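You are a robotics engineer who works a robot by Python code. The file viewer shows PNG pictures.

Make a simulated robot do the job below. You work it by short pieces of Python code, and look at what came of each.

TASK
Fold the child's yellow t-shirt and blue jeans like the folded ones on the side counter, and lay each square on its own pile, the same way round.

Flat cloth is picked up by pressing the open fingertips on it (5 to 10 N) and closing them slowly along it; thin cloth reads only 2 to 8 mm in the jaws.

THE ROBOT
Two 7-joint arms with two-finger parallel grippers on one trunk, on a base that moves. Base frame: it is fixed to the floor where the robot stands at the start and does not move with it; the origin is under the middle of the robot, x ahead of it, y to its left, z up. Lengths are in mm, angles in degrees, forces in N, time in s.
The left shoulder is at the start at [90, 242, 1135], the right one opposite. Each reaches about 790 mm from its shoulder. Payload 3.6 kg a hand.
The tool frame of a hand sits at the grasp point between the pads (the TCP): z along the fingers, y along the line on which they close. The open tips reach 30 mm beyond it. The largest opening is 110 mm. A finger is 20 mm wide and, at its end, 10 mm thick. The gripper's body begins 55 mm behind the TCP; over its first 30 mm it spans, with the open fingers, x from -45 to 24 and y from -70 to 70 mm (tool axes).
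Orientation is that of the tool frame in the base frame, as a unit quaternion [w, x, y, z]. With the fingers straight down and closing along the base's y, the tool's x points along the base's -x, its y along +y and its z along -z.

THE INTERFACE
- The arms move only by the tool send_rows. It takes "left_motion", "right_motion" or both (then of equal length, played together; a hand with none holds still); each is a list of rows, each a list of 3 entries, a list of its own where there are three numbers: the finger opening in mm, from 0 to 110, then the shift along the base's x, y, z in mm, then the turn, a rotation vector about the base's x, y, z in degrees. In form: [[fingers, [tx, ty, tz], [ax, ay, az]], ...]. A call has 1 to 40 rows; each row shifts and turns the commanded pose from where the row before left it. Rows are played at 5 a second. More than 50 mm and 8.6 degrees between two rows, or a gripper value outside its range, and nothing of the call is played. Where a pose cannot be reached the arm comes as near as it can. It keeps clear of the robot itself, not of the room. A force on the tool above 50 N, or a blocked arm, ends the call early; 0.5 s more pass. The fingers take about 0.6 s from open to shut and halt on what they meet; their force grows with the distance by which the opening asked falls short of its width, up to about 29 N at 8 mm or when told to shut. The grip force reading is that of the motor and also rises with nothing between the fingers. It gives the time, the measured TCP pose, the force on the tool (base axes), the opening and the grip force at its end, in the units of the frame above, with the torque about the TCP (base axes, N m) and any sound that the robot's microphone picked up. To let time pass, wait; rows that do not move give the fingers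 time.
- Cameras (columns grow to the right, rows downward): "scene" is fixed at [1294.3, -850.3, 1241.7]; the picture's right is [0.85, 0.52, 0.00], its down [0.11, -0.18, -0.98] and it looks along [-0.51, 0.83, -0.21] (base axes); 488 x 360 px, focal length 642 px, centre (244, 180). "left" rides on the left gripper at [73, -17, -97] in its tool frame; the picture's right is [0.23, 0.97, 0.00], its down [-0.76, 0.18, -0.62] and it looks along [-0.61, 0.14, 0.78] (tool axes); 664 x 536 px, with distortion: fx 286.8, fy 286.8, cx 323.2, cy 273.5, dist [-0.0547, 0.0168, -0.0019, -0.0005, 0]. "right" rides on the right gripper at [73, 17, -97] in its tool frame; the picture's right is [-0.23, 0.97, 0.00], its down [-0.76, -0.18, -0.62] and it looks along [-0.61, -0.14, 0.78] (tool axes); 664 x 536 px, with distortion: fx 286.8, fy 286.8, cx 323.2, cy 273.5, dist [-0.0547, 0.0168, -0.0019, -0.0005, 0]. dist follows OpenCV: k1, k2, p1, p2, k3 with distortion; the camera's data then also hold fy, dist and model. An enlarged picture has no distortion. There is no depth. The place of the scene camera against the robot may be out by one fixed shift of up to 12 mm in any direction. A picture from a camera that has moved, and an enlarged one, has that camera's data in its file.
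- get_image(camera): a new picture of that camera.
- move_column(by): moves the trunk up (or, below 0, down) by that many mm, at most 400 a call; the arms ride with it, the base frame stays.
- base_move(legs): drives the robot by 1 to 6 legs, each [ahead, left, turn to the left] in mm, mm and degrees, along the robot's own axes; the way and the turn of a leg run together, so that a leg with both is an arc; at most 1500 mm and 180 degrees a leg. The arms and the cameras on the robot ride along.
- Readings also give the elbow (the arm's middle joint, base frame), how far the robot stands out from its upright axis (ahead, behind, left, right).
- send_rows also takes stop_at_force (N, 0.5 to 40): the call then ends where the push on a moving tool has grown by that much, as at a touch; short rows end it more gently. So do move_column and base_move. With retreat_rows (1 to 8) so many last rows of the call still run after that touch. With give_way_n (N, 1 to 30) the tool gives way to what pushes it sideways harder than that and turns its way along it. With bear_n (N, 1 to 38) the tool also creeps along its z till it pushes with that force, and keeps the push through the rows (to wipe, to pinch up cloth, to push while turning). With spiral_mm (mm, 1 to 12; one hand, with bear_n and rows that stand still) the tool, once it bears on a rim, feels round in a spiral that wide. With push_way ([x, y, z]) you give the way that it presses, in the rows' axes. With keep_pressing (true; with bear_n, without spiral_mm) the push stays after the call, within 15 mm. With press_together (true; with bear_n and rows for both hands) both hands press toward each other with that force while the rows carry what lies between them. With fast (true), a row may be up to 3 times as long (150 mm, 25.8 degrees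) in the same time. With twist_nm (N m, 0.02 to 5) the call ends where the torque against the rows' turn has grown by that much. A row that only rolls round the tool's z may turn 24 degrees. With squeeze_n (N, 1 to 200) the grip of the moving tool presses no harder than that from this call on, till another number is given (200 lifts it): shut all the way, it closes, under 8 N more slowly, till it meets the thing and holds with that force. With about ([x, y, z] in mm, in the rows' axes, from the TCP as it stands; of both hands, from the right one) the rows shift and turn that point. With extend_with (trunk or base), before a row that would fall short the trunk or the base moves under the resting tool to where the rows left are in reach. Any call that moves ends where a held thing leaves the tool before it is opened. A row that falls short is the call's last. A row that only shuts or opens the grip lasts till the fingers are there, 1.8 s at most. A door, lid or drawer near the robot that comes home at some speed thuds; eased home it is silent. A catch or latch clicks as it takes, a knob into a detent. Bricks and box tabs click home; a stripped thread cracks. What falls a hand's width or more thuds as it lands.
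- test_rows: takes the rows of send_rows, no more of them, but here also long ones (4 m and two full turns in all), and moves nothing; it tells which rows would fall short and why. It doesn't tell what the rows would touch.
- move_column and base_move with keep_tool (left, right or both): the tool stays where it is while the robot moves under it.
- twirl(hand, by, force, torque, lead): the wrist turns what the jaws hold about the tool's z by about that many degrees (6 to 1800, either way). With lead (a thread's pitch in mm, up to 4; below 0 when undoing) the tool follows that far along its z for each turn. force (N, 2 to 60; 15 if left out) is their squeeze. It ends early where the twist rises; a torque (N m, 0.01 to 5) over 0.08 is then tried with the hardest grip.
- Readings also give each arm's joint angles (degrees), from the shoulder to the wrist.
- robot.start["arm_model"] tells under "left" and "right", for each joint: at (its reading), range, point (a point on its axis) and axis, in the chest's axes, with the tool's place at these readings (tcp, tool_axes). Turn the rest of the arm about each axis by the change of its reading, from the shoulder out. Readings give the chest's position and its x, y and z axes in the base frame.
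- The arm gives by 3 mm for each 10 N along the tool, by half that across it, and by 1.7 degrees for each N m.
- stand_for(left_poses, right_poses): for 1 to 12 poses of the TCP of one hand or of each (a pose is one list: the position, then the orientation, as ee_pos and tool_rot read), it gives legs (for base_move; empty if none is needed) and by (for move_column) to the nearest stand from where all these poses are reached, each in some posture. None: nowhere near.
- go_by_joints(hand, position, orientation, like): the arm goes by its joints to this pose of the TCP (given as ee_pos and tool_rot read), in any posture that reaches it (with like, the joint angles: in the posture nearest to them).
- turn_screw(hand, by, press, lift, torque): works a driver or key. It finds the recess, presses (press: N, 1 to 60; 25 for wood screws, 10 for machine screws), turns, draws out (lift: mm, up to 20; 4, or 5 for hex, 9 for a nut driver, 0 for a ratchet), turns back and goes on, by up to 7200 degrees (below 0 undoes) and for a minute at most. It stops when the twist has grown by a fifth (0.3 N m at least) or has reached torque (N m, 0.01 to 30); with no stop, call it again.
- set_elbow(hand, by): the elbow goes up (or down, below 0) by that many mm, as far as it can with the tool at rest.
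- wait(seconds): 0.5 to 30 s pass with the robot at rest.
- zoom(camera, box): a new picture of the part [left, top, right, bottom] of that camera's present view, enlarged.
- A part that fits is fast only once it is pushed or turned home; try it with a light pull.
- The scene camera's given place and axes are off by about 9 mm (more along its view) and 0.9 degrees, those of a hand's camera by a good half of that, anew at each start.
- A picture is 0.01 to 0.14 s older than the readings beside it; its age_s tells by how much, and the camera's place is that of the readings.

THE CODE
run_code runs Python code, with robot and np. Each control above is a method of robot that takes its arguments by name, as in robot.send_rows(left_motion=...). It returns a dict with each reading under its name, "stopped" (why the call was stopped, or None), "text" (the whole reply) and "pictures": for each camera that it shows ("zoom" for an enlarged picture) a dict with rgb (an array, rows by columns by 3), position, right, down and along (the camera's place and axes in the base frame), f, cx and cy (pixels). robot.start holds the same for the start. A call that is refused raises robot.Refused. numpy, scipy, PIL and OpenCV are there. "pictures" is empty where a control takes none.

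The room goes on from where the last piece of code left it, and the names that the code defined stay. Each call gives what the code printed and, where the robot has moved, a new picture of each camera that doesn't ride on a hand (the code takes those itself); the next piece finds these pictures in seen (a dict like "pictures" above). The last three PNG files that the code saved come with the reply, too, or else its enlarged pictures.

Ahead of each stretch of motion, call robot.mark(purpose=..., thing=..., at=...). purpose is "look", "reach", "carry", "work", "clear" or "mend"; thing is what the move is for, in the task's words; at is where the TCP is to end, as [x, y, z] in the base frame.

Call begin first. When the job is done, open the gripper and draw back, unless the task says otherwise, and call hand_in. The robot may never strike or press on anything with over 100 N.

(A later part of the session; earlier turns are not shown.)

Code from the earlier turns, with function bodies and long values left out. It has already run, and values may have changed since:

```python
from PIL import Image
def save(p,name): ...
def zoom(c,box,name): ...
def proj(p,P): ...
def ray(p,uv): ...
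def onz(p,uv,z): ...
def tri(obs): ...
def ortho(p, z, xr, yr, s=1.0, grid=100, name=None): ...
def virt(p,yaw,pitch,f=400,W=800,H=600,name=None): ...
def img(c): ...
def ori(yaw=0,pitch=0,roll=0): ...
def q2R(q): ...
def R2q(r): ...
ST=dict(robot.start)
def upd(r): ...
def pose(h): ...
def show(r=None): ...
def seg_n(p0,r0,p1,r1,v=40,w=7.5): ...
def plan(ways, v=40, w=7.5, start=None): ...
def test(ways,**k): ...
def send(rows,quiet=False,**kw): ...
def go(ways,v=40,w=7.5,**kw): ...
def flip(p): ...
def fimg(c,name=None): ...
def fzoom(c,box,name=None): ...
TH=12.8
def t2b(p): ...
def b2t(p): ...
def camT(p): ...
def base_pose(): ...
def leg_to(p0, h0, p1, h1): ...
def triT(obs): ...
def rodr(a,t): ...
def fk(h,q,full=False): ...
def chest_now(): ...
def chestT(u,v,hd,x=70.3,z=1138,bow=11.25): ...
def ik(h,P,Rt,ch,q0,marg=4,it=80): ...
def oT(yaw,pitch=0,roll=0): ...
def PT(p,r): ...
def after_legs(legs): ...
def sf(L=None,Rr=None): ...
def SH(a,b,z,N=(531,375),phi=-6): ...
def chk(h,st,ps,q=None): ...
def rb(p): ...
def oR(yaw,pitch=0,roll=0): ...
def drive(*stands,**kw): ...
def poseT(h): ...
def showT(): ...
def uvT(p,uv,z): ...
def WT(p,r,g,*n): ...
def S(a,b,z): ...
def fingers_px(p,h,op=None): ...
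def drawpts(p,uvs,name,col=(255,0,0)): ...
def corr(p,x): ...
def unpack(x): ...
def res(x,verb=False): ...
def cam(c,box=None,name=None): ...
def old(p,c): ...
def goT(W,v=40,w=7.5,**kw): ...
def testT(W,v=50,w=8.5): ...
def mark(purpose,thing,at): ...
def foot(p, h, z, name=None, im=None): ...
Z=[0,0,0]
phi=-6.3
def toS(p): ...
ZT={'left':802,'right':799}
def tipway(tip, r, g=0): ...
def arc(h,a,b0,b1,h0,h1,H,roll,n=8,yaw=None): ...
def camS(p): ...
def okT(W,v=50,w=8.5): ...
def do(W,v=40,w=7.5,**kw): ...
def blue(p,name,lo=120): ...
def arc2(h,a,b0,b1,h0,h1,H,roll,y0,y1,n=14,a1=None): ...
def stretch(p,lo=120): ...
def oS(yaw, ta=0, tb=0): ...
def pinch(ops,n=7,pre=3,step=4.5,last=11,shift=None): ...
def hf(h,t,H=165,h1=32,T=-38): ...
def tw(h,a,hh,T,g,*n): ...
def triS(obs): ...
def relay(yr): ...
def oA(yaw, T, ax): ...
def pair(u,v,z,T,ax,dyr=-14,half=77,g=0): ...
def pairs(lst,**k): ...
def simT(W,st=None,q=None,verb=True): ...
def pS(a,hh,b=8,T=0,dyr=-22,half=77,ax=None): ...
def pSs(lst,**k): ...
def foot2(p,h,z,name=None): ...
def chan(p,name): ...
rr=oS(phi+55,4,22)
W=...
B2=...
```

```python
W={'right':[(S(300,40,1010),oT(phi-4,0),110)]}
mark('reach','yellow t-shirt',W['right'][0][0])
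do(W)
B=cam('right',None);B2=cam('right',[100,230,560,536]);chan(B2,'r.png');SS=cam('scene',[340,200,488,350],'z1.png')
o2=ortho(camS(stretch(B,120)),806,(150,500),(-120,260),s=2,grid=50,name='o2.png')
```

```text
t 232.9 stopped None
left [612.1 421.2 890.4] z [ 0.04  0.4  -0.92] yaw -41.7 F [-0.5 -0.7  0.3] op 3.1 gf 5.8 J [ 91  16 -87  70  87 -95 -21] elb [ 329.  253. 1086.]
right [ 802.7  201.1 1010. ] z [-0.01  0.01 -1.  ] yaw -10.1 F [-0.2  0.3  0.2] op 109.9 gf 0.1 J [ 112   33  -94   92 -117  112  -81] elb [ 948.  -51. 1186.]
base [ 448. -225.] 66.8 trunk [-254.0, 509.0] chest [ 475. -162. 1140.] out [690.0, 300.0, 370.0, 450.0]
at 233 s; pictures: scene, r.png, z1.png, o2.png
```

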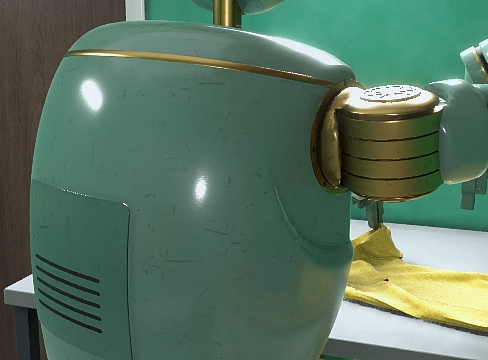

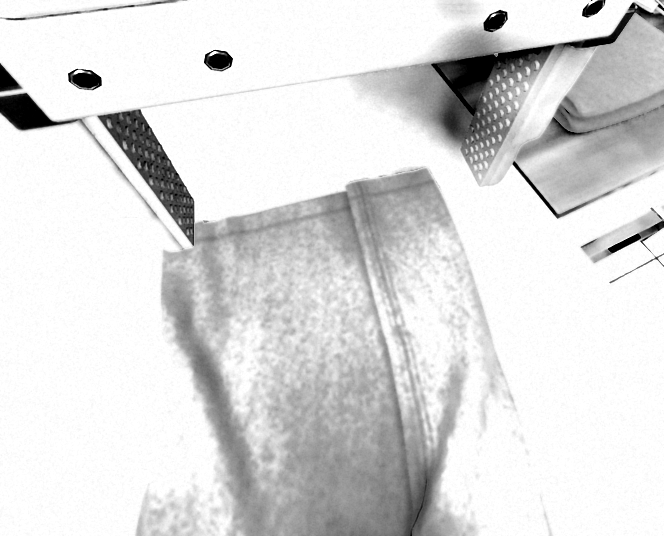

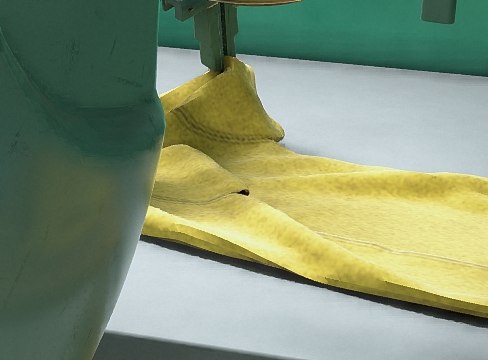

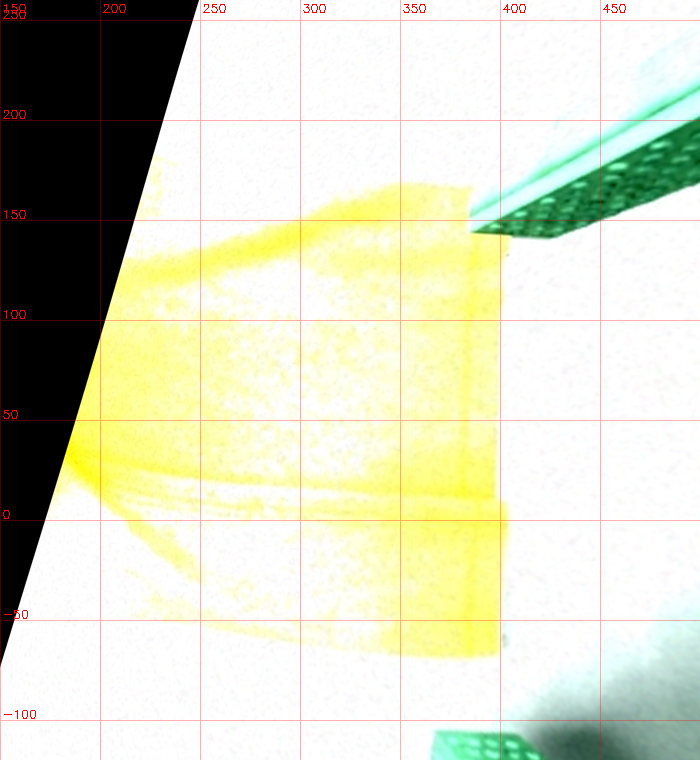

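```python
pn=S(-18,64,0);pre=S(392,142,866);N0=(float(pn[0]),float(pn[1]));phi=-12.6;print(N0,toS(pre),toS(poseT('left')[0]))
do({'right':[(pre,oT(phi+3),30)]})
B=cam('right',[190,200,470,430]);foot(stretch(B,120),'right',803,'r.png')
o2=ortho(camS(stretch(B,120)),803,(380,480),(90,200),s=5,grid=10,name='o2.png')
```

```text
(488.13169871163365, 259.5887187487703) [399.  122.5] [ 85.8 184.7]
t 234.3 stopped None
left [612.2 421.  890.7] z [ 0.04  0.4  -0.92] yaw -41.7 F [ 0.  -0.7  0.5] op 3.1 gf 5.5 J [ 91  16 -87  70  87 -95 -21] elb [ 329.  253. 1086.]
right [904.5 291.8 865.9] z [-0.   -0.01 -1.  ] yaw -9.9 F [ 0.  -0.3  0. ] op 30.1 gf 0.1 J [  96   18  -98   45 -116   96 -106] elb [ 891.    8. 1106.]
base [ 448. -225.] 66.7 trunk [-254.0, 509.0] chest [ 475. -163. 1140.] out [720.0, 300.0, 370.0, 380.0]
at 234 s; pictures: scene, r.png, o2.png
```

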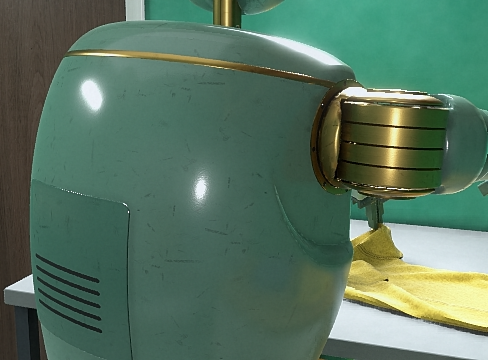

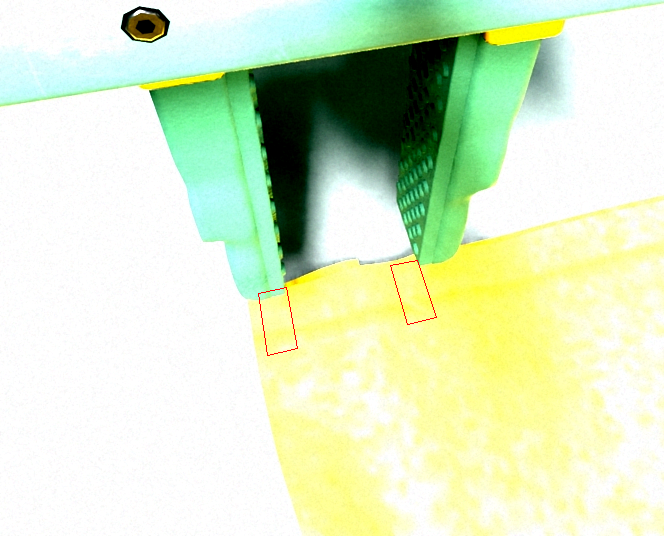

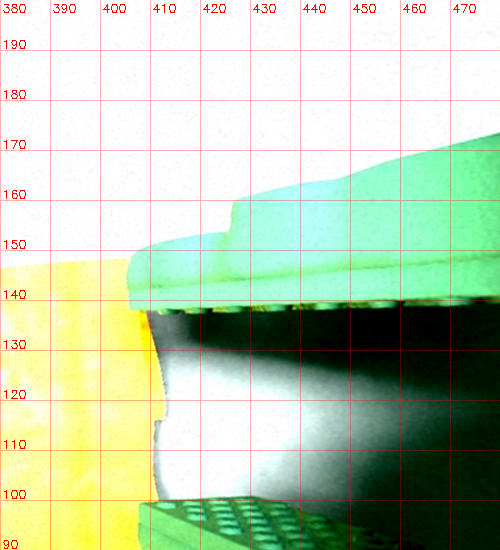

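```python
do({'right':[(S(398,123,835),None,30)]},v=20)
pinch({'right':30},n=7)
assert ST['right_opening']>1.6
def arc3(h,a0,a1,b0,b1,h0,h1,H,r0,r1,y0,y1,n=14):
    out=[]
    for k in range(0,n+1):
        t=k/n;th=np.pi*t;s=(1-np.cos(th))/2
        out.append(tipway(S(a0+(a1-a0)*s,b0+(b1-b0)*s,ZT[h]+h0+(h1-h0)*t+(H-(h0+h1)/2)*np.sin(th)),oT(y0+(y1-y0)*t,0,r0+(r1-r0)*t)))
    return out
Wf={'left':arc3('left',80,82,207,-8,55,26,105,24,38,phi-28,phi+28),'right':arc3('right',408,414,137,44,10,15,45,8,35,phi+2,phi)}
Wf={h:[Wf[h][0]+(4,)]+Wf[h][1:] for h in Wf}
mark('work','yellow t-shirt',Wf['left'][-1][0])
do(Wf)
A=cam('left',None,'l.png');B=cam('right',None);chan(B,'r.png');SS=cam('scene',[330,230,488,360],'z1.png')
```

```text
t 235.3 stopped None
left [612.3 420.9 890.6] z [ 0.04  0.4  -0.92] yaw -41.7 F [-0.1 -0.4  0.1] op 3.1 gf 5.9 J [ 91  16 -87  70  87 -95 -21] elb [ 329.  253. 1086.]
right [903.  293.3 834.7] z [ 0. -0. -1.] yaw -9.9 F [-0.  -0.2 -0.1] op 30.1 gf 0.0 J [  93   16  -98   41 -116   93 -106] elb [ 882.   12. 1088.]
base [ 448. -225.] 66.7 trunk [-254.0, 509.0] chest [ 475. -163. 1140.] out [720.0, 300.0, 370.0, 370.0]
t 237.5 [('right', 12.2, [0.4, -1.2, 7.5])]
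t 238.5 stopped None
left [611.8 420.8 890.8] z [ 0.04  0.4  -0.91] yaw -41.8 F [ 0.1 -0.6  0.2] op 3.1 gf 5.8 J [ 91  16 -87  70  87 -95 -21] elb [ 329.  253. 1086.]
right [902.5 293.6 829.8] z [ 0.  0. -1.] yaw -9.7 F [-0.5 -1.   7.3] op 4.5 gf 28.8 J [  92   16  -98   41 -115   92 -106] elb [ 880.   12. 1085.]
base [ 448. -225.] 66.8 trunk [-254.0, 509.0] chest [ 475. -163. 1141.] out [720.0, 300.0, 370.0, 370.0]
t 242.6 stopped None
left [572.  217.  851.8] z [-0.17  0.59 -0.79] yaw 15.7 F [-0.1 -0.8  0.5] op 3.1 gf 4.8 J [  98    8 -112  109  101 -125   99] elb [ 373.  243. 1108.]
right [898.7 194.6 835.3] z [ 0.13  0.56 -0.82] yaw -12.8 F [0.1 0.3 0. ] op 4.2 gf 29.2 J [  82   55  -93  108 -154   63  -49] elb [ 999. -161. 1069.]
base [ 448. -225.] 66.8 trunk [-254.0, 509.0] chest [ 475. -163. 1141.] out [600.0, 300.0, 320.0, 540.0]
at 243 s; pictures: scene, l.png, r.png, z1.png
```

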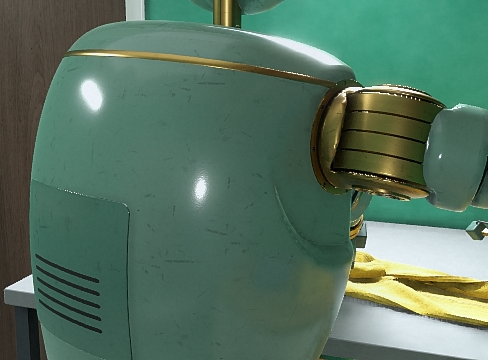

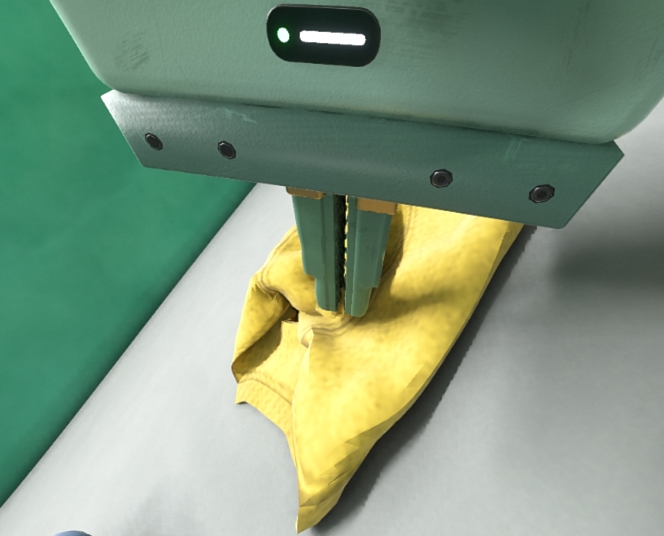

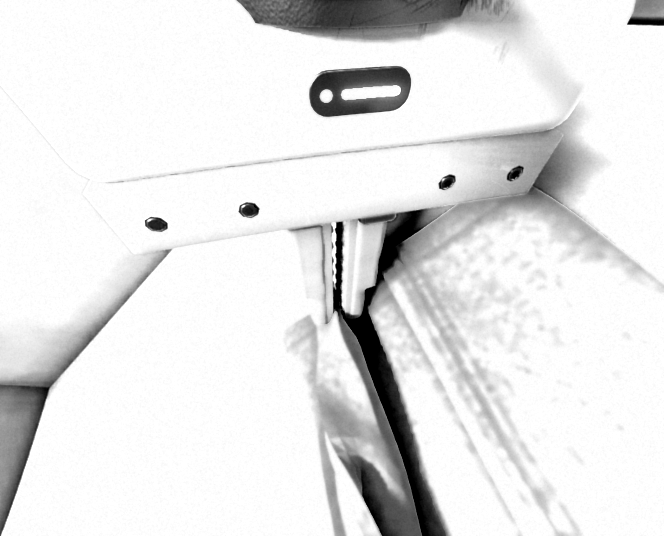

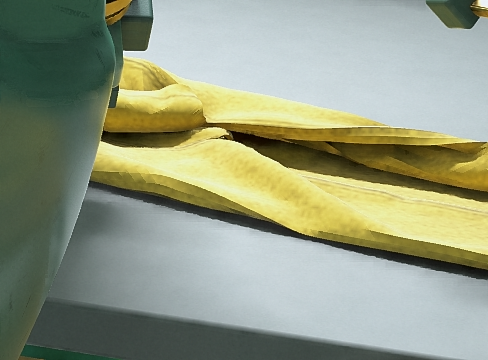

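```python
yl=phi+28
W={'left':[tipway(S(86,-18,ZT['left']+28),oT(yl,0,34),22)+(4,),tipway(S(94,-34,ZT['left']+55),oT(yl-8,0,20),28)+(4,),(S(50,10,1020),oT(phi,2,0),110)],
   'right':[tipway(S(414,35,ZT['right']+17),oT(phi,0,30),22)+(4,),tipway(S(414,17,ZT['right']+42),oT(phi,0,18),28)+(4,),(S(340,0,1010),oT(phi,0,0),110)]}
mark('clear','yellow t-shirt',W['left'][-1][0])
do(W)
A=cam('left',None);A2=cam('left',[170,200,520,536],'l.png');B=cam('right',None);SS=cam('scene',[330,230,488,360],'z1.png')
o1=ortho(camS(A),808,(-30,330),(-150,150),s=2,grid=50);o2=ortho(camS(stretch(B)),808,(250,470),(-150,150),s=2,grid=50)
Image.fromarray(np.hstack([o1,o2])).save('o1.png')
```

```text
t 245.8 stopped None
left [ 539.   258.1 1020.1] z [ 0.04 -0.01 -1.  ] yaw -13.1 F [ 0.3 -0.1 -0.1] op 109.9 gf 0.1 J [ 104   32  -80  104  137 -121   35] elb [ 247.  264. 1157.]
right [ 819.2  185.9 1010.1] z [-0.  0. -1.] yaw -12.3 F [ 0.3  0.3 -0.1] op 109.9 gf 0.1 J [ 113   37  -95   96 -117  111  -79] elb [ 960.  -68. 1188.]
base [ 448. -225.] 66.7 trunk [-254.0, 509.0] chest [ 475. -163. 1141.] out [600.0, 300.0, 440.0, 470.0]
at 246 s; pictures: scene, l.png, z1.png, o1.png
```

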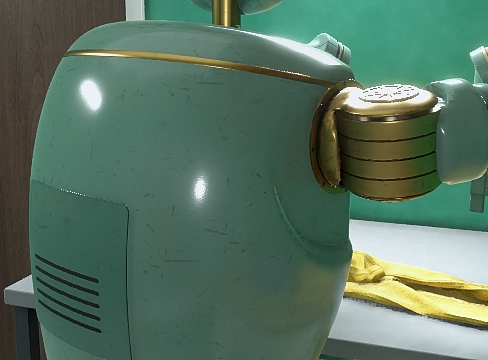

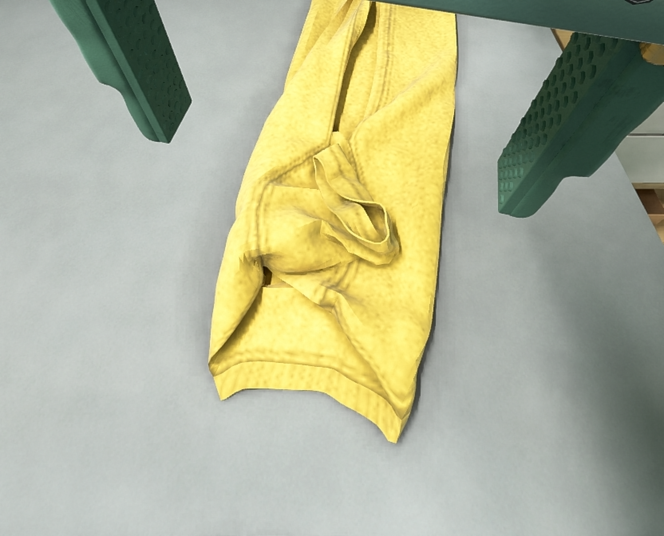

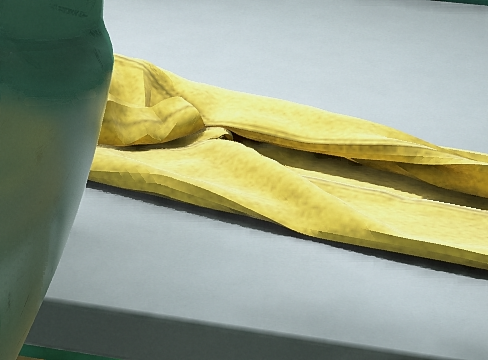

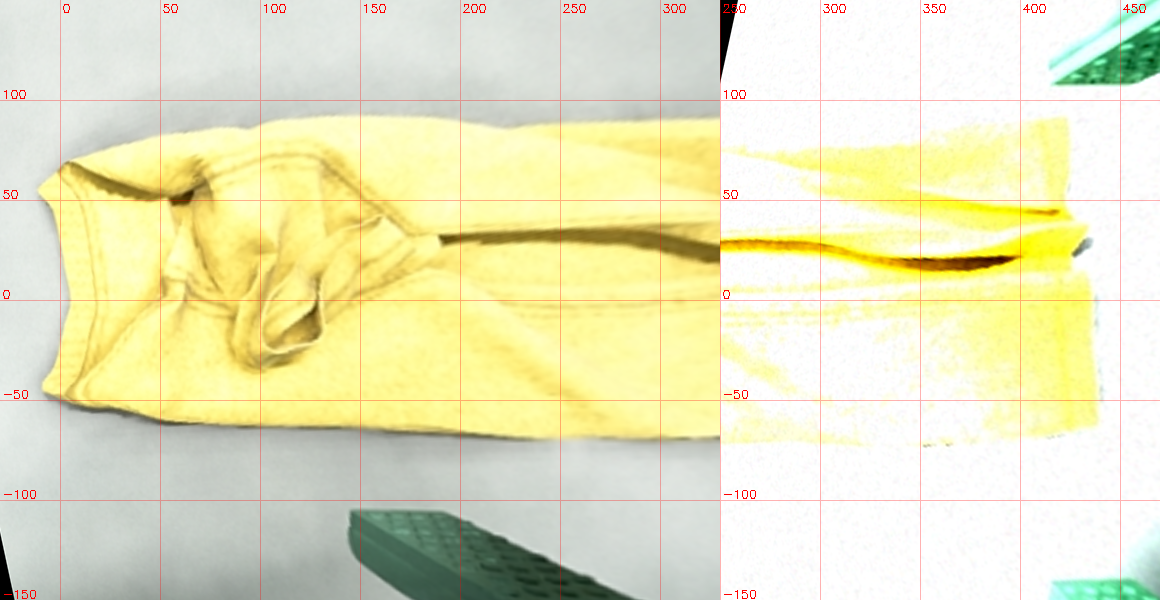

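```python
mark('mend','yellow t-shirt sleeve',S(100,-18,845))
drive((452,-178,66))
do({'left':[(S(100,-16,895),oT(phi-90),46)],'right':[(S(360,30,1000),oT(phi),110)]})
A=cam('left',[140,200,520,500]);foot(A,'left',815,'l.png')
o1=ortho(camS(A),822,(20,200),(-70,90),s=3.5,grid=50,name='o1.png')
```

```text
t 247.3 stopped None
left [ 549.3  303.7 1019.5] z [ 0.04 -0.01 -1.  ] yaw -13.5 F [-0.1 -0.1  0.1] op 109.9 gf 0.0 J [ 104   32  -81  104  137 -121   35] elb [ 257.  313. 1157.]
right [ 828.5  228.2 1009.4] z [-0.  0. -1.] yaw -13.0 F [-0.2  0.  -0.3] op 109.9 gf 0.0 J [ 113   37  -95   96 -117  111  -79] elb [ 966.  -28. 1188.]
base [ 451. -179.] 65.7 trunk [-254.0, 509.0] chest [ 480. -116. 1140.] out [600.0, 300.0, 440.0, 470.0]
t 250.1 stopped None
left [582.2 221.2 894.2] z [ 0.  0. -1.] yaw -102.6 F [0.3 0.  0.3] op 45.8 gf 0.1 J [  75   20  -72  111  120 -135  -33] elb [ 309.  286. 1012.]
right [ 845.9  210.1 1000. ] z [-0.01  0.   -1.  ] yaw -12.6 F [-0.1  0.2 -0.1] op 109.9 gf 0.1 J [ 112   42  -95   99 -117  110  -80] elb [ 980.  -48. 1182.]
base [ 451. -179.] 65.7 trunk [-254.0, 509.0] chest [ 480. -117. 1140.] out [590.0, 300.0, 380.0, 490.0]
at 250 s; pictures: scene, l.png, o1.png
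```

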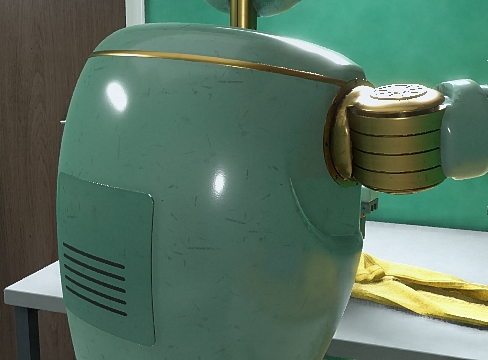

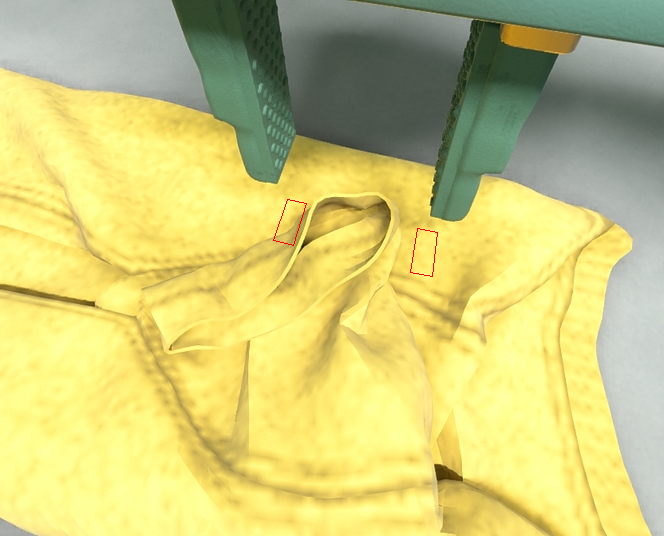

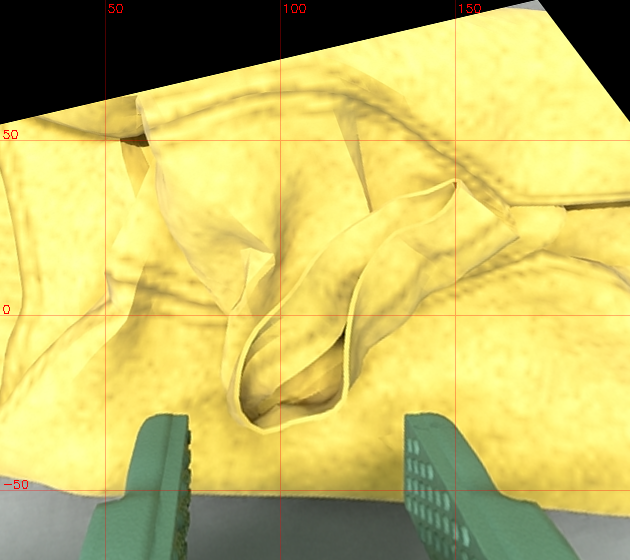

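```python
W={'left':[tipway(S(104,0,860),oS(phi-90,0,3)),tipway(S(100,70,915),oS(phi-90,0,6)),tipway(S(100,170,905),oS(phi-90,0,10)),tipway(S(102,245,850),oS(phi-90,0,14)),tipway(S(104,268,818),oS(phi-90,0,16))]}
print(okT({'left':[(S(104,-7,850),oT(phi-90),48)]+W['left']}))
do({'left':[(S(104,-7,850),oT(phi-90),48)]},v=20)
r=send({'left':[[20,Z,Z],[0,Z,Z]]},quiet=True);showT()
if ST['left_opening']>1.4:
    mark('mend','yellow t-shirt sleeve',W['left'][-1][0])
    do(W,v=22,w=5)
A=cam('left',None,'l.png');SS=cam('scene',[340,200,488,350],'z1.png');B=cam('right',None);chan(B,'r.png')
```

```text
True
t 251.3 stopped None
left [588.2 230.3 850.9] z [-0. -0. -1.] yaw -102.5 F [ 0.1 -0.   0.1] op 49.0 gf 0.1 J [  67   18  -69  107  111 -135  -40] elb [308. 265. 974.]
right [ 845.5  210.2 1000.1] z [-0.01  0.   -1.  ] yaw -12.6 F [-0.1  0.1 -0.1] op 109.9 gf 0.0 J [ 112   41  -95   99 -117  110  -80] elb [ 979.  -48. 1182.]
base [ 451. -179.] 65.7 trunk [-254.0, 509.0] chest [ 480. -117. 1140.] out [590.0, 300.0, 380.0, 490.0]
t 252.9 stopped None
left [588.  230.1 850.8] z [-0. -0. -1.] yaw -102.5 F [-0.  -0.1  0.4] op 4.2 gf 29.3 J [  67   18  -69  107  111 -135  -40] elb [308. 265. 975.]
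right [ 845.6  210.3 1000. ] z [-0.01  0.   -1.  ] yaw -12.6 F [ 0.   0.2 -0.2] op 109.9 gf 0.1 J [ 112   41  -95   99 -117  110  -80] elb [ 979.  -48. 1182.]
base [ 451. -179.] 65.7 trunk [-254.0, 509.0] chest [ 480. -117. 1140.] out [590.0, 300.0, 380.0, 490.0]
t 257.2 stopped None
left [646.1 491.  846.3] z [ 0.06  0.27 -0.96] yaw -102.6 F [-0.2 -1.2  0.6] op 4.2 gf 29.5 J [  78    1  -54   42   67  -98 -106] elb [ 406.  260. 1031.]
right [ 845.6  210.3 1000. ] z [-0.01  0.   -1.  ] yaw -12.6 F [-0.1 -0.1 -0.4] op 109.9 gf 0.2 J [ 112   41  -95   99 -117  110  -80] elb [ 979.  -48. 1183.]
base [ 451. -179.] 65.7 trunk [-254.0, 509.0] chest [ 480. -117. 1141.] out [750.0, 300.0, 310.0, 490.0]
at 257 s; pictures: scene, l.png, z1.png, r.png
```

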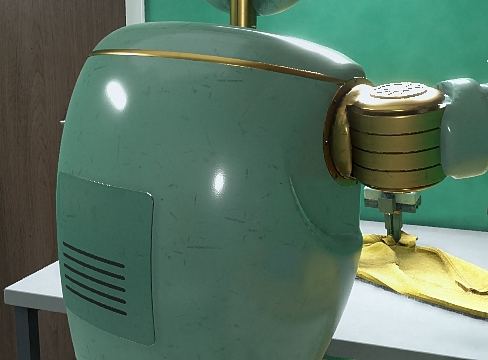

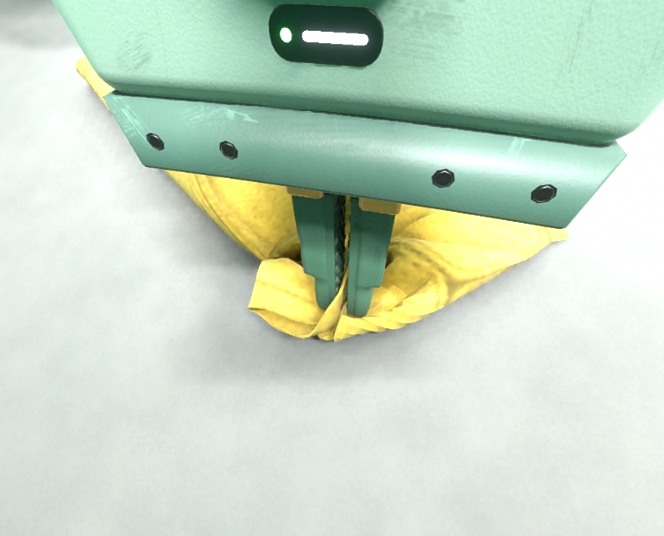

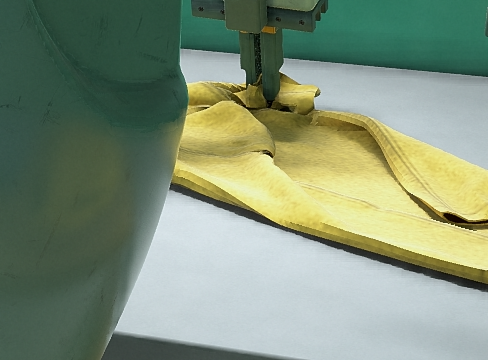

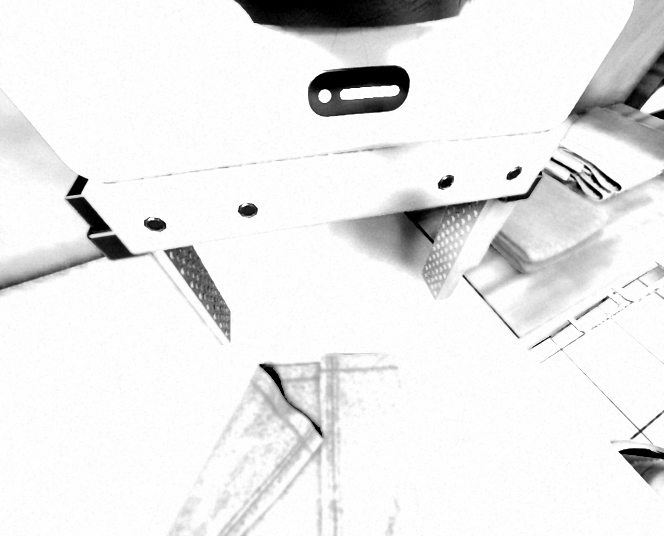

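```python
B2=cam('right',[150,330,430,536]);chan(B2,'r.png')
def chanp(p):
    x=p['rgb'].astype(float);g=x[...,2]*0.7+x[...,1]*0.3;lo,hi=np.percentile(g,[1,99]);q=dict(p);q['rgb']=np.repeat(np.clip((g-lo)*255/(hi-lo),0,255).astype(np.uint8)[...,None],3,-1);return q
o2=ortho(camT(chanp(B2)) if False else chanp(B2),806,(740,960),(80,380),s=2.4,grid=50,name='o2.png')
o1=ortho(SS,803,(560,860),(80,560),s=1.6,grid=50,name='o1.png')
```

```text
at 257 s; pictures: r.png, o2.png, o1.png
```

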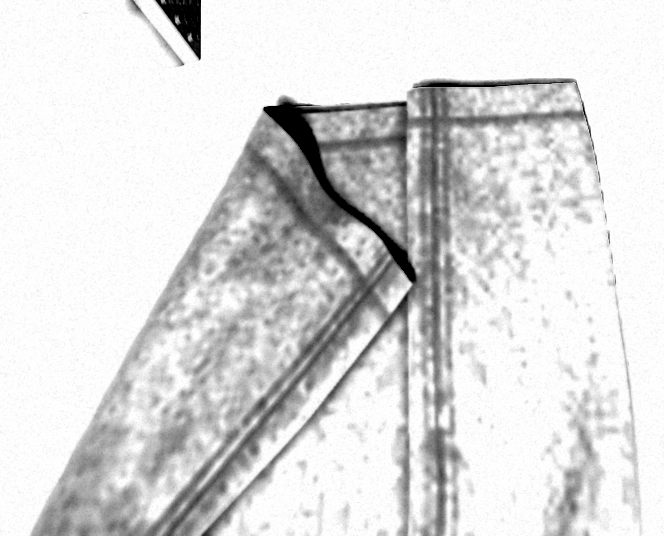

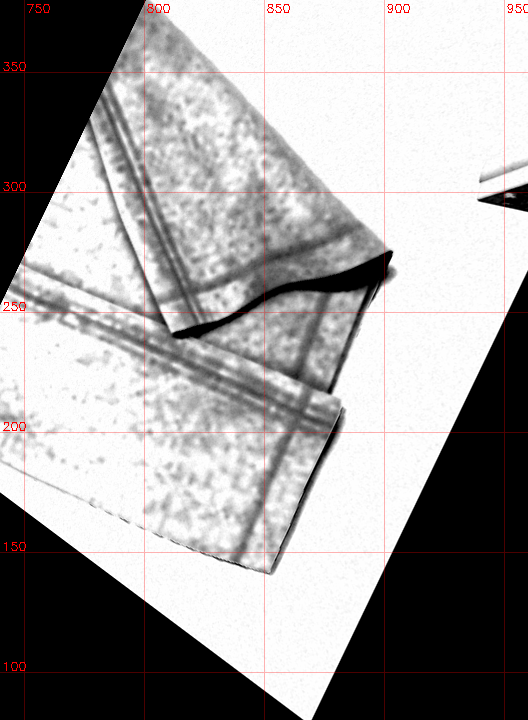

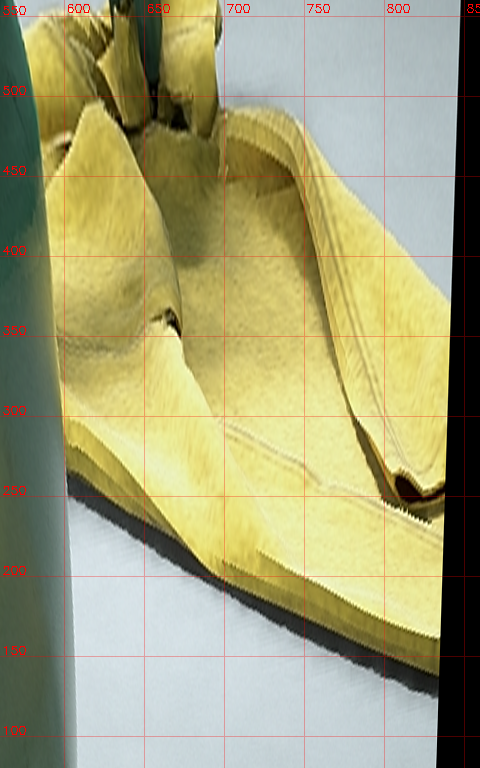

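```python
rr=oT(-44,0,24)
W={'right':[tipway([775,272,860],oT(-38,0,12),0),tipway([772,274,808],oT(-44,0,15),0)+(4,),tipway([850,345,807],rr,0)+(7,),tipway([918,402,805],oT(-44,0,30),0)+(7,),tipway([920,402,850],oT(-44,0,30),0),([850,260,1000],oT(-20),110)]}
if okT(W):
    mark('mend','yellow t-shirt',W['right'][3][0])
    do(W)
    B=cam('right',None);B2=cam('right',[80,250,520,536]);chan(B2,'r.png');SS=cam('scene',[340,200,488,350],'z1.png')
    o2=ortho(chanp(B2),804,(740,1020),(80,450),s=2,grid=50,name='o2.png')
```

```text
t 263.7 stopped None
left [646.2 490.9 846.3] z [ 0.06  0.27 -0.96] yaw -102.6 F [ 0.1 -0.8  0.6] op 4.2 gf 29.3 J [  78    1  -54   42   67  -98 -106] elb [ 406.  260. 1031.]
right [850.5 260.8 999.6] z [ 0.  0. -1.] yaw -20.3 F [ 0.1  0.2 -0.2] op 109.9 gf 0.0 J [ 112   33  -96   85 -117  110  -78] elb [ 953.  -11. 1184.]
base [ 451. -179.] 65.7 trunk [-254.0, 509.0] chest [ 480. -117. 1141.] out [750.0, 300.0, 310.0, 460.0]
at 264 s; pictures: scene, r.png, z1.png, o2.png
```

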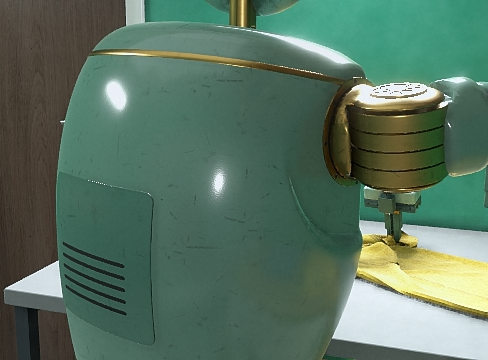

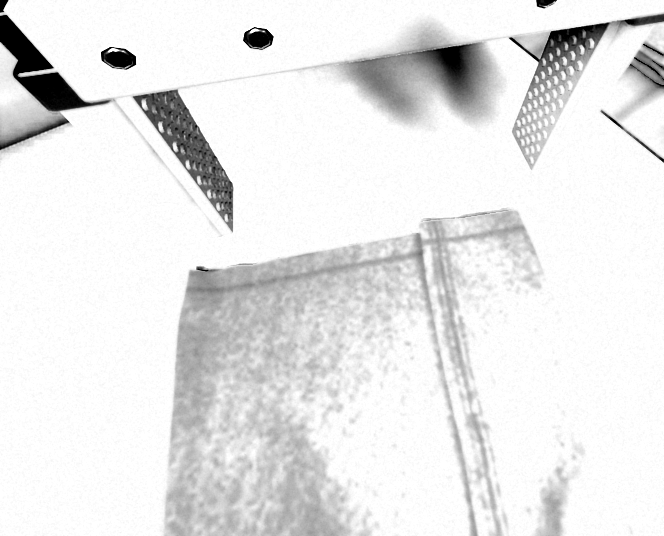

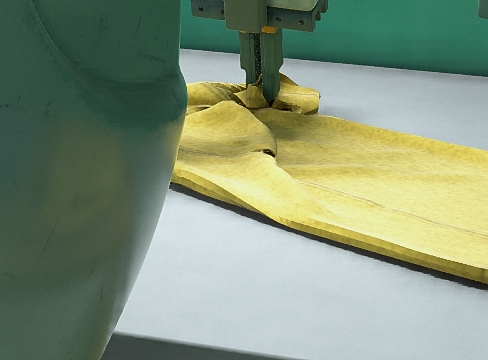

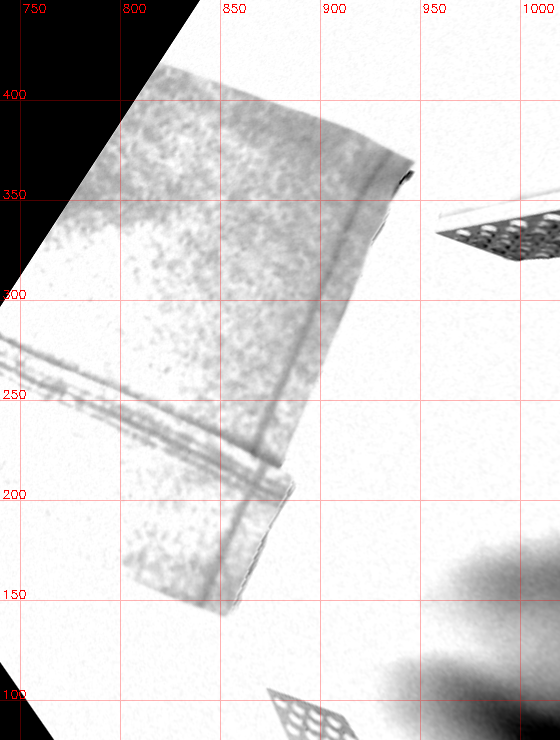

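```python
P,Rr=poseT('left')
W={'left':[(P+[2,6,2],oS(phi-90,0,19),30,3),(P+[5,18,35],oS(phi-90,0,24),40,3),([560,370,1030],oT(-30,0),110)]}
mark('clear','yellow t-shirt sleeve',W['left'][-1][0])
do(W)
A=cam('left',None);A2=cam('left',[120,200,560,536],'l.png')
o1=ortho(A,808,(420,860),(130,620),s=1.8,grid=50,name='o1.png')
```

```text
t 267.5 stopped None
left [ 559.2  369.9 1030.2] z [ 0.  0. -1.] yaw -30.0 F [-0.2 -0.3  0.1] op 109.9 gf 0.0 J [  99   26  -72   86  138 -137   16] elb [ 287.  312. 1136.]
right [850.4 260.4 999.4] z [ 0. -0. -1.] yaw -20.1 F [-0.1  0.   0. ] op 109.9 gf 0.0 J [ 111   33  -96   84 -117  110  -79] elb [ 954.   -9. 1184.]
base [ 451. -179.] 65.7 trunk [-254.0, 509.0] chest [ 480. -117. 1141.] out [640.0, 300.0, 420.0, 460.0]
at 268 s; pictures: scene, l.png, o1.png
```

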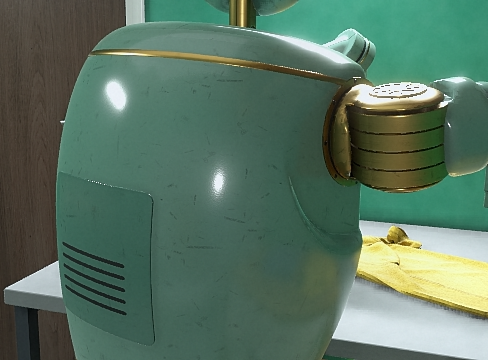

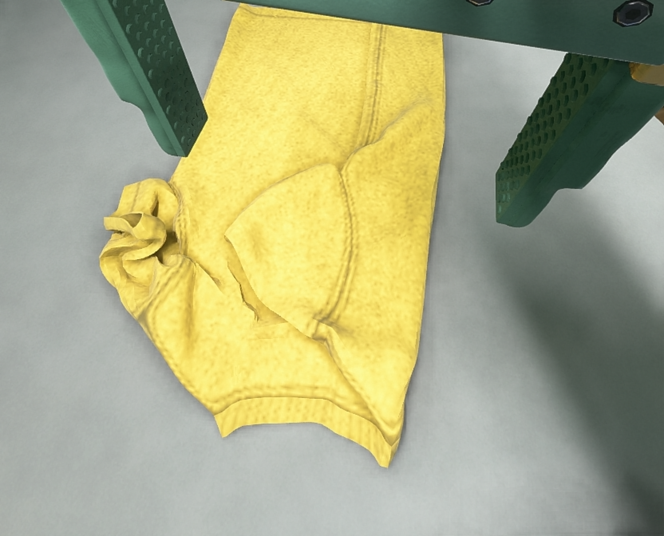

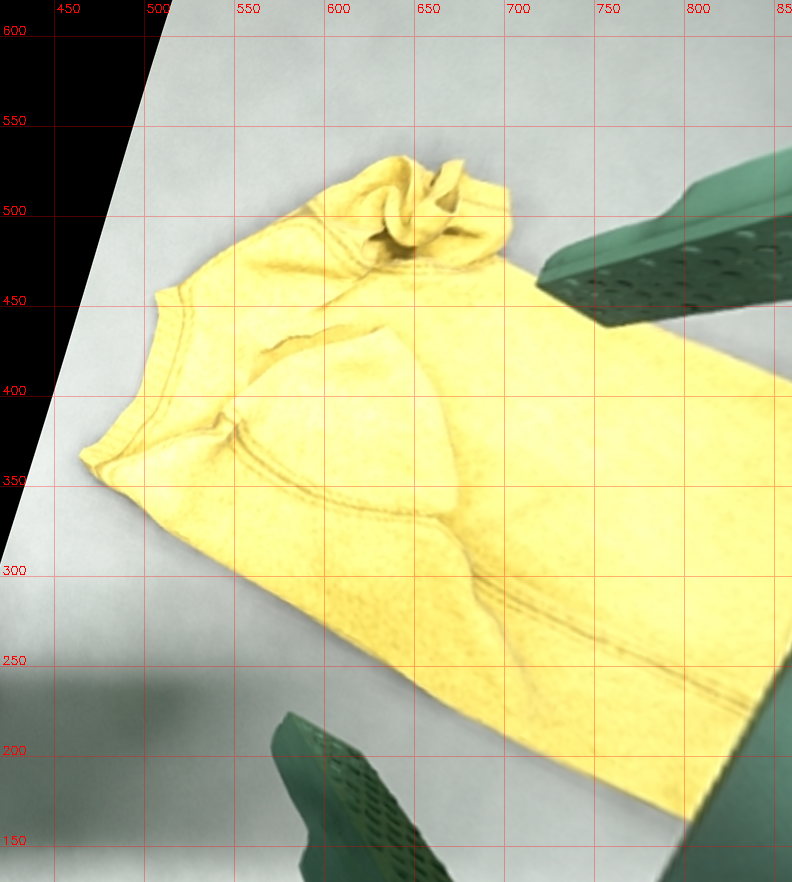

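```python
N0=(487,413);phi=-25
W={'left':[([613,420,868],oT(-70),34)],'right':[([865,193,866],oT(-25),30)]}
mark('mend','yellow t-shirt',[613,420,836])
do(W)
A=cam('left',[180,200,500,450]);foot(A,'left',810,'l.png');B=cam('right',[180,200,500,450]);foot(chanp(B),'right',806,'r.png')
```

```text
t 269.2 stopped None
left [612.8 419.2 867.7] z [-0. -0. -1.] yaw -70.0 F [ 0.1 -0.   0.2] op 33.9 gf 0.0 J [  75    8  -53   60   96 -128  -51] elb [ 368.  271. 1016.]
right [865.4 192.7 866.8] z [-0.  0. -1.] yaw -24.8 F [-0.1  0.   0.2] op 29.7 gf 0.2 J [  96   45  -98  101 -124   95  -62] elb [ 989.  -64. 1112.]
base [ 451. -179.] 65.7 trunk [-254.0, 509.0] chest [ 480. -117. 1141.] out [670.0, 300.0, 340.0, 510.0]
at 269 s; pictures: scene, l.png, r.png
```

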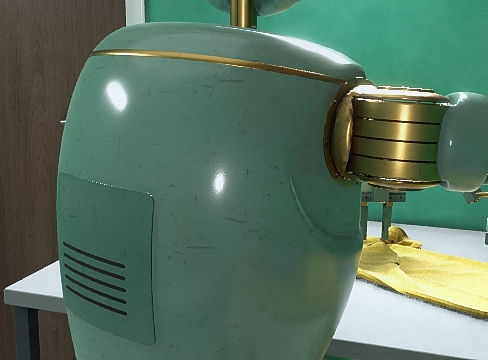

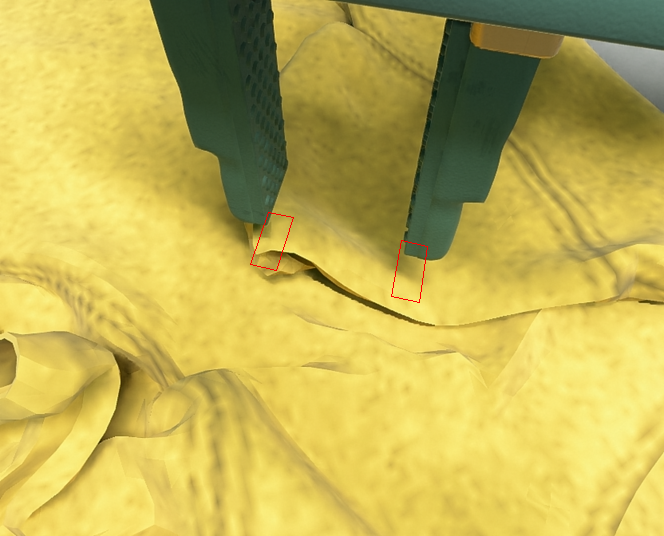

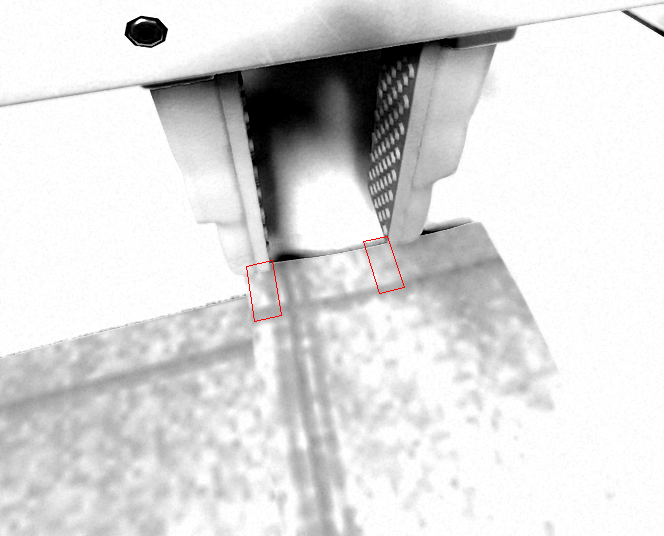

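```python
do({'left':[([612,418,838],oT(-70),34)],'right':[([861,193,835],oT(-25),30)]},v=20)
pinch({'left':34,'right':30},n=4.5)
assert ST['left_opening']>1.5 and ST['right_opening']>1.5
aL,bL=toS(poseT('left')[0]);aR,bR=toS(poseT('right')[0]);print(aL,bL,aR,bR)
W={'left':[tipway(S(aL,bL-8,835),oT(-68)),tipway(S(aL-2,bL-50,880),oT(-55))],'right':[tipway(S(aR,bR-4,815),oT(-25)),tipway(S(aR,bR-22,835),oT(-25))]}
do(W,v=18,w=5)
A=cam('left',None,'l.png');B=cam('right',None);chan(B,'r.png');SS=cam('scene',[340,200,488,350],'z1.png')
```

```text
t 270.1 stopped None
left [613.  418.5 839.4] z [ 0.  0. -1.] yaw -69.9 F [ 0.3 -0.5  1.7] op 33.9 gf 0.0 J [  73    8  -53   58   91 -123  -55] elb [ 368.  265. 1004.]
right [860.3 193.  834.8] z [ 0.   -0.01 -1.  ] yaw -24.7 F [-0.1  0.1  0.3] op 29.7 gf 0.1 J [  92   43  -98   99 -126   92  -60] elb [ 985.  -58. 1096.]
base [ 451. -179.] 65.7 trunk [-254.0, 509.0] chest [ 480. -117. 1141.] out [670.0, 300.0, 340.0, 500.0]
t 272.4 [('left', 11.2, [0.4, 0.5, 4.2]), ('right', 10.5, [0.0, 0.6, 4.2])]
t 277.6 stopped None
left [612.5 418.4 835.5] z [ 0. -0. -1.] yaw -70.0 F [ 0.9 -0.2  4.2] op 3.5 gf 28.7 J [  72    8  -53   58   90 -122  -56] elb [ 368.  264. 1002.]
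right [860.6 193.1 831.2] z [ 0. -0. -1.] yaw -24.8 F [-0.  -0.2  3.6] op 2.8 gf 5.4 J [  92   43  -98   98 -126   92  -60] elb [ 985.  -57. 1093.]
base [ 451. -179.] 65.7 trunk [-254.0, 509.0] chest [ 480. -117. 1141.] out [670.0, 300.0, 340.0, 500.0]
111.5 57.9 431.5 -41.4
t 279.2 stopped None
left [589.5 373.4 907.9] z [-0.  0. -1.] yaw -55.1 F [ 0.1 -0.  -0.2] op 3.5 gf 29.4 J [  77   17  -60   81  114 -137  -16] elb [ 323.  288. 1027.]
right [851.4 172.9 863.6] z [ 0. -0. -1.] yaw -25.3 F [-0.3  0.5 -0.2] op 2.8 gf 4.8 J [  95   47  -98  106 -126   96  -58] elb [ 993.  -73. 1110.]
base [ 451. -179.] 65.7 trunk [-254.0, 509.0] chest [ 480. -117. 1141.] out [620.0, 300.0, 380.0, 520.0]
at 280 s; pictures: scene, l.png, r.png, z1.png
```

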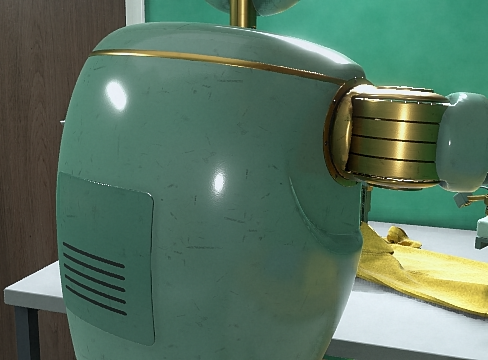

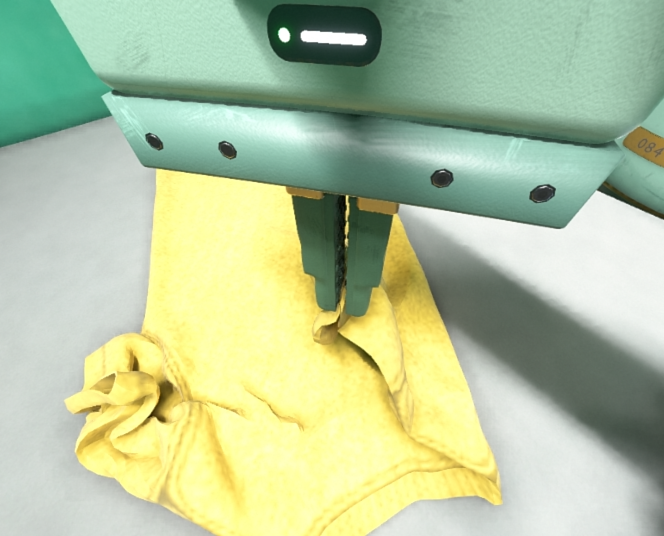

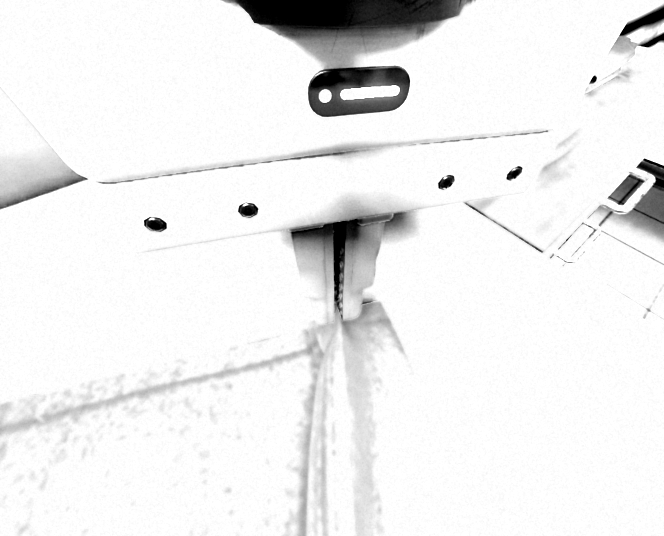

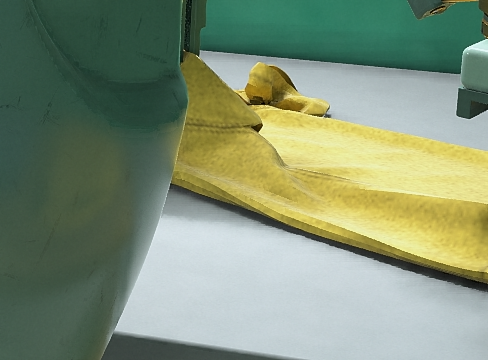

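```python
W={'left':[tipway(S(106,-70,915),oT(-35)),tipway(S(105,-160,890),oT(-10)),tipway(S(104,-218,835),oT(5))],
   'right':[tipway(S(433,-88,840),oT(-25)),tipway(S(435,-115,832),oT(-25)),tipway(S(436,-136,820),oT(-25))]}
mark('mend','yellow t-shirt',S(104,-333,865))
do(W,v=20,w=5)
bp=b2t(base_pose()[0]);hd=base_pose()[1]-TH
d=S(0,-115,0)-S(0,0,0)
drive((bp[0]+d[0],bp[1]+d[1],hd))
A=cam('left',None,'l.png');B=cam('right',None);chan(B,'r.png');SS=cam('scene',[290,200,488,350],'z1.png')
```

```text
t 282.8 stopped None
left [489.5 171.5 864.6] z [ 0.  0. -1.] yaw 5.3 F [0.4 0.2 0.2] op 3.5 gf 29.0 J [  79   36  -86  134  110 -118   76] elb [ 228.  294. 1037.]
right [824.5 105.8 849.4] z [-0.  0. -1.] yaw -24.8 F [-0.5 -0.1 -0.3] op 2.8 gf 4.9 J [  92   54  -99  123 -132   94  -48] elb [1007. -112. 1101.]
base [ 451. -179.] 65.7 trunk [-254.0, 509.0] chest [ 480. -117. 1141.] out [470.0, 300.0, 460.0, 540.0]
t 284.4 stopped None
left [440.5  67.3 865.8] z [ 0.  0. -1.] yaw 5.1 F [0.4 0.3 0.1] op 3.5 gf 28.9 J [  79   36  -86  133  110 -118   75] elb [ 179.  190. 1038.]
right [774.6   1.6 849.9] z [-0.    0.01 -1.  ] yaw -24.7 F [ 0.  -0.3 -0.2] op 2.8 gf 4.9 J [  92   54  -99  123 -132   94  -48] elb [ 958. -215. 1101.]
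base [ 403. -283.] 65.9 trunk [-254.0, 509.0] chest [ 431. -222. 1141.] out [470.0, 320.0, 460.0, 540.0]
at 285 s; pictures: scene, l.png, r.png, z1.png
```

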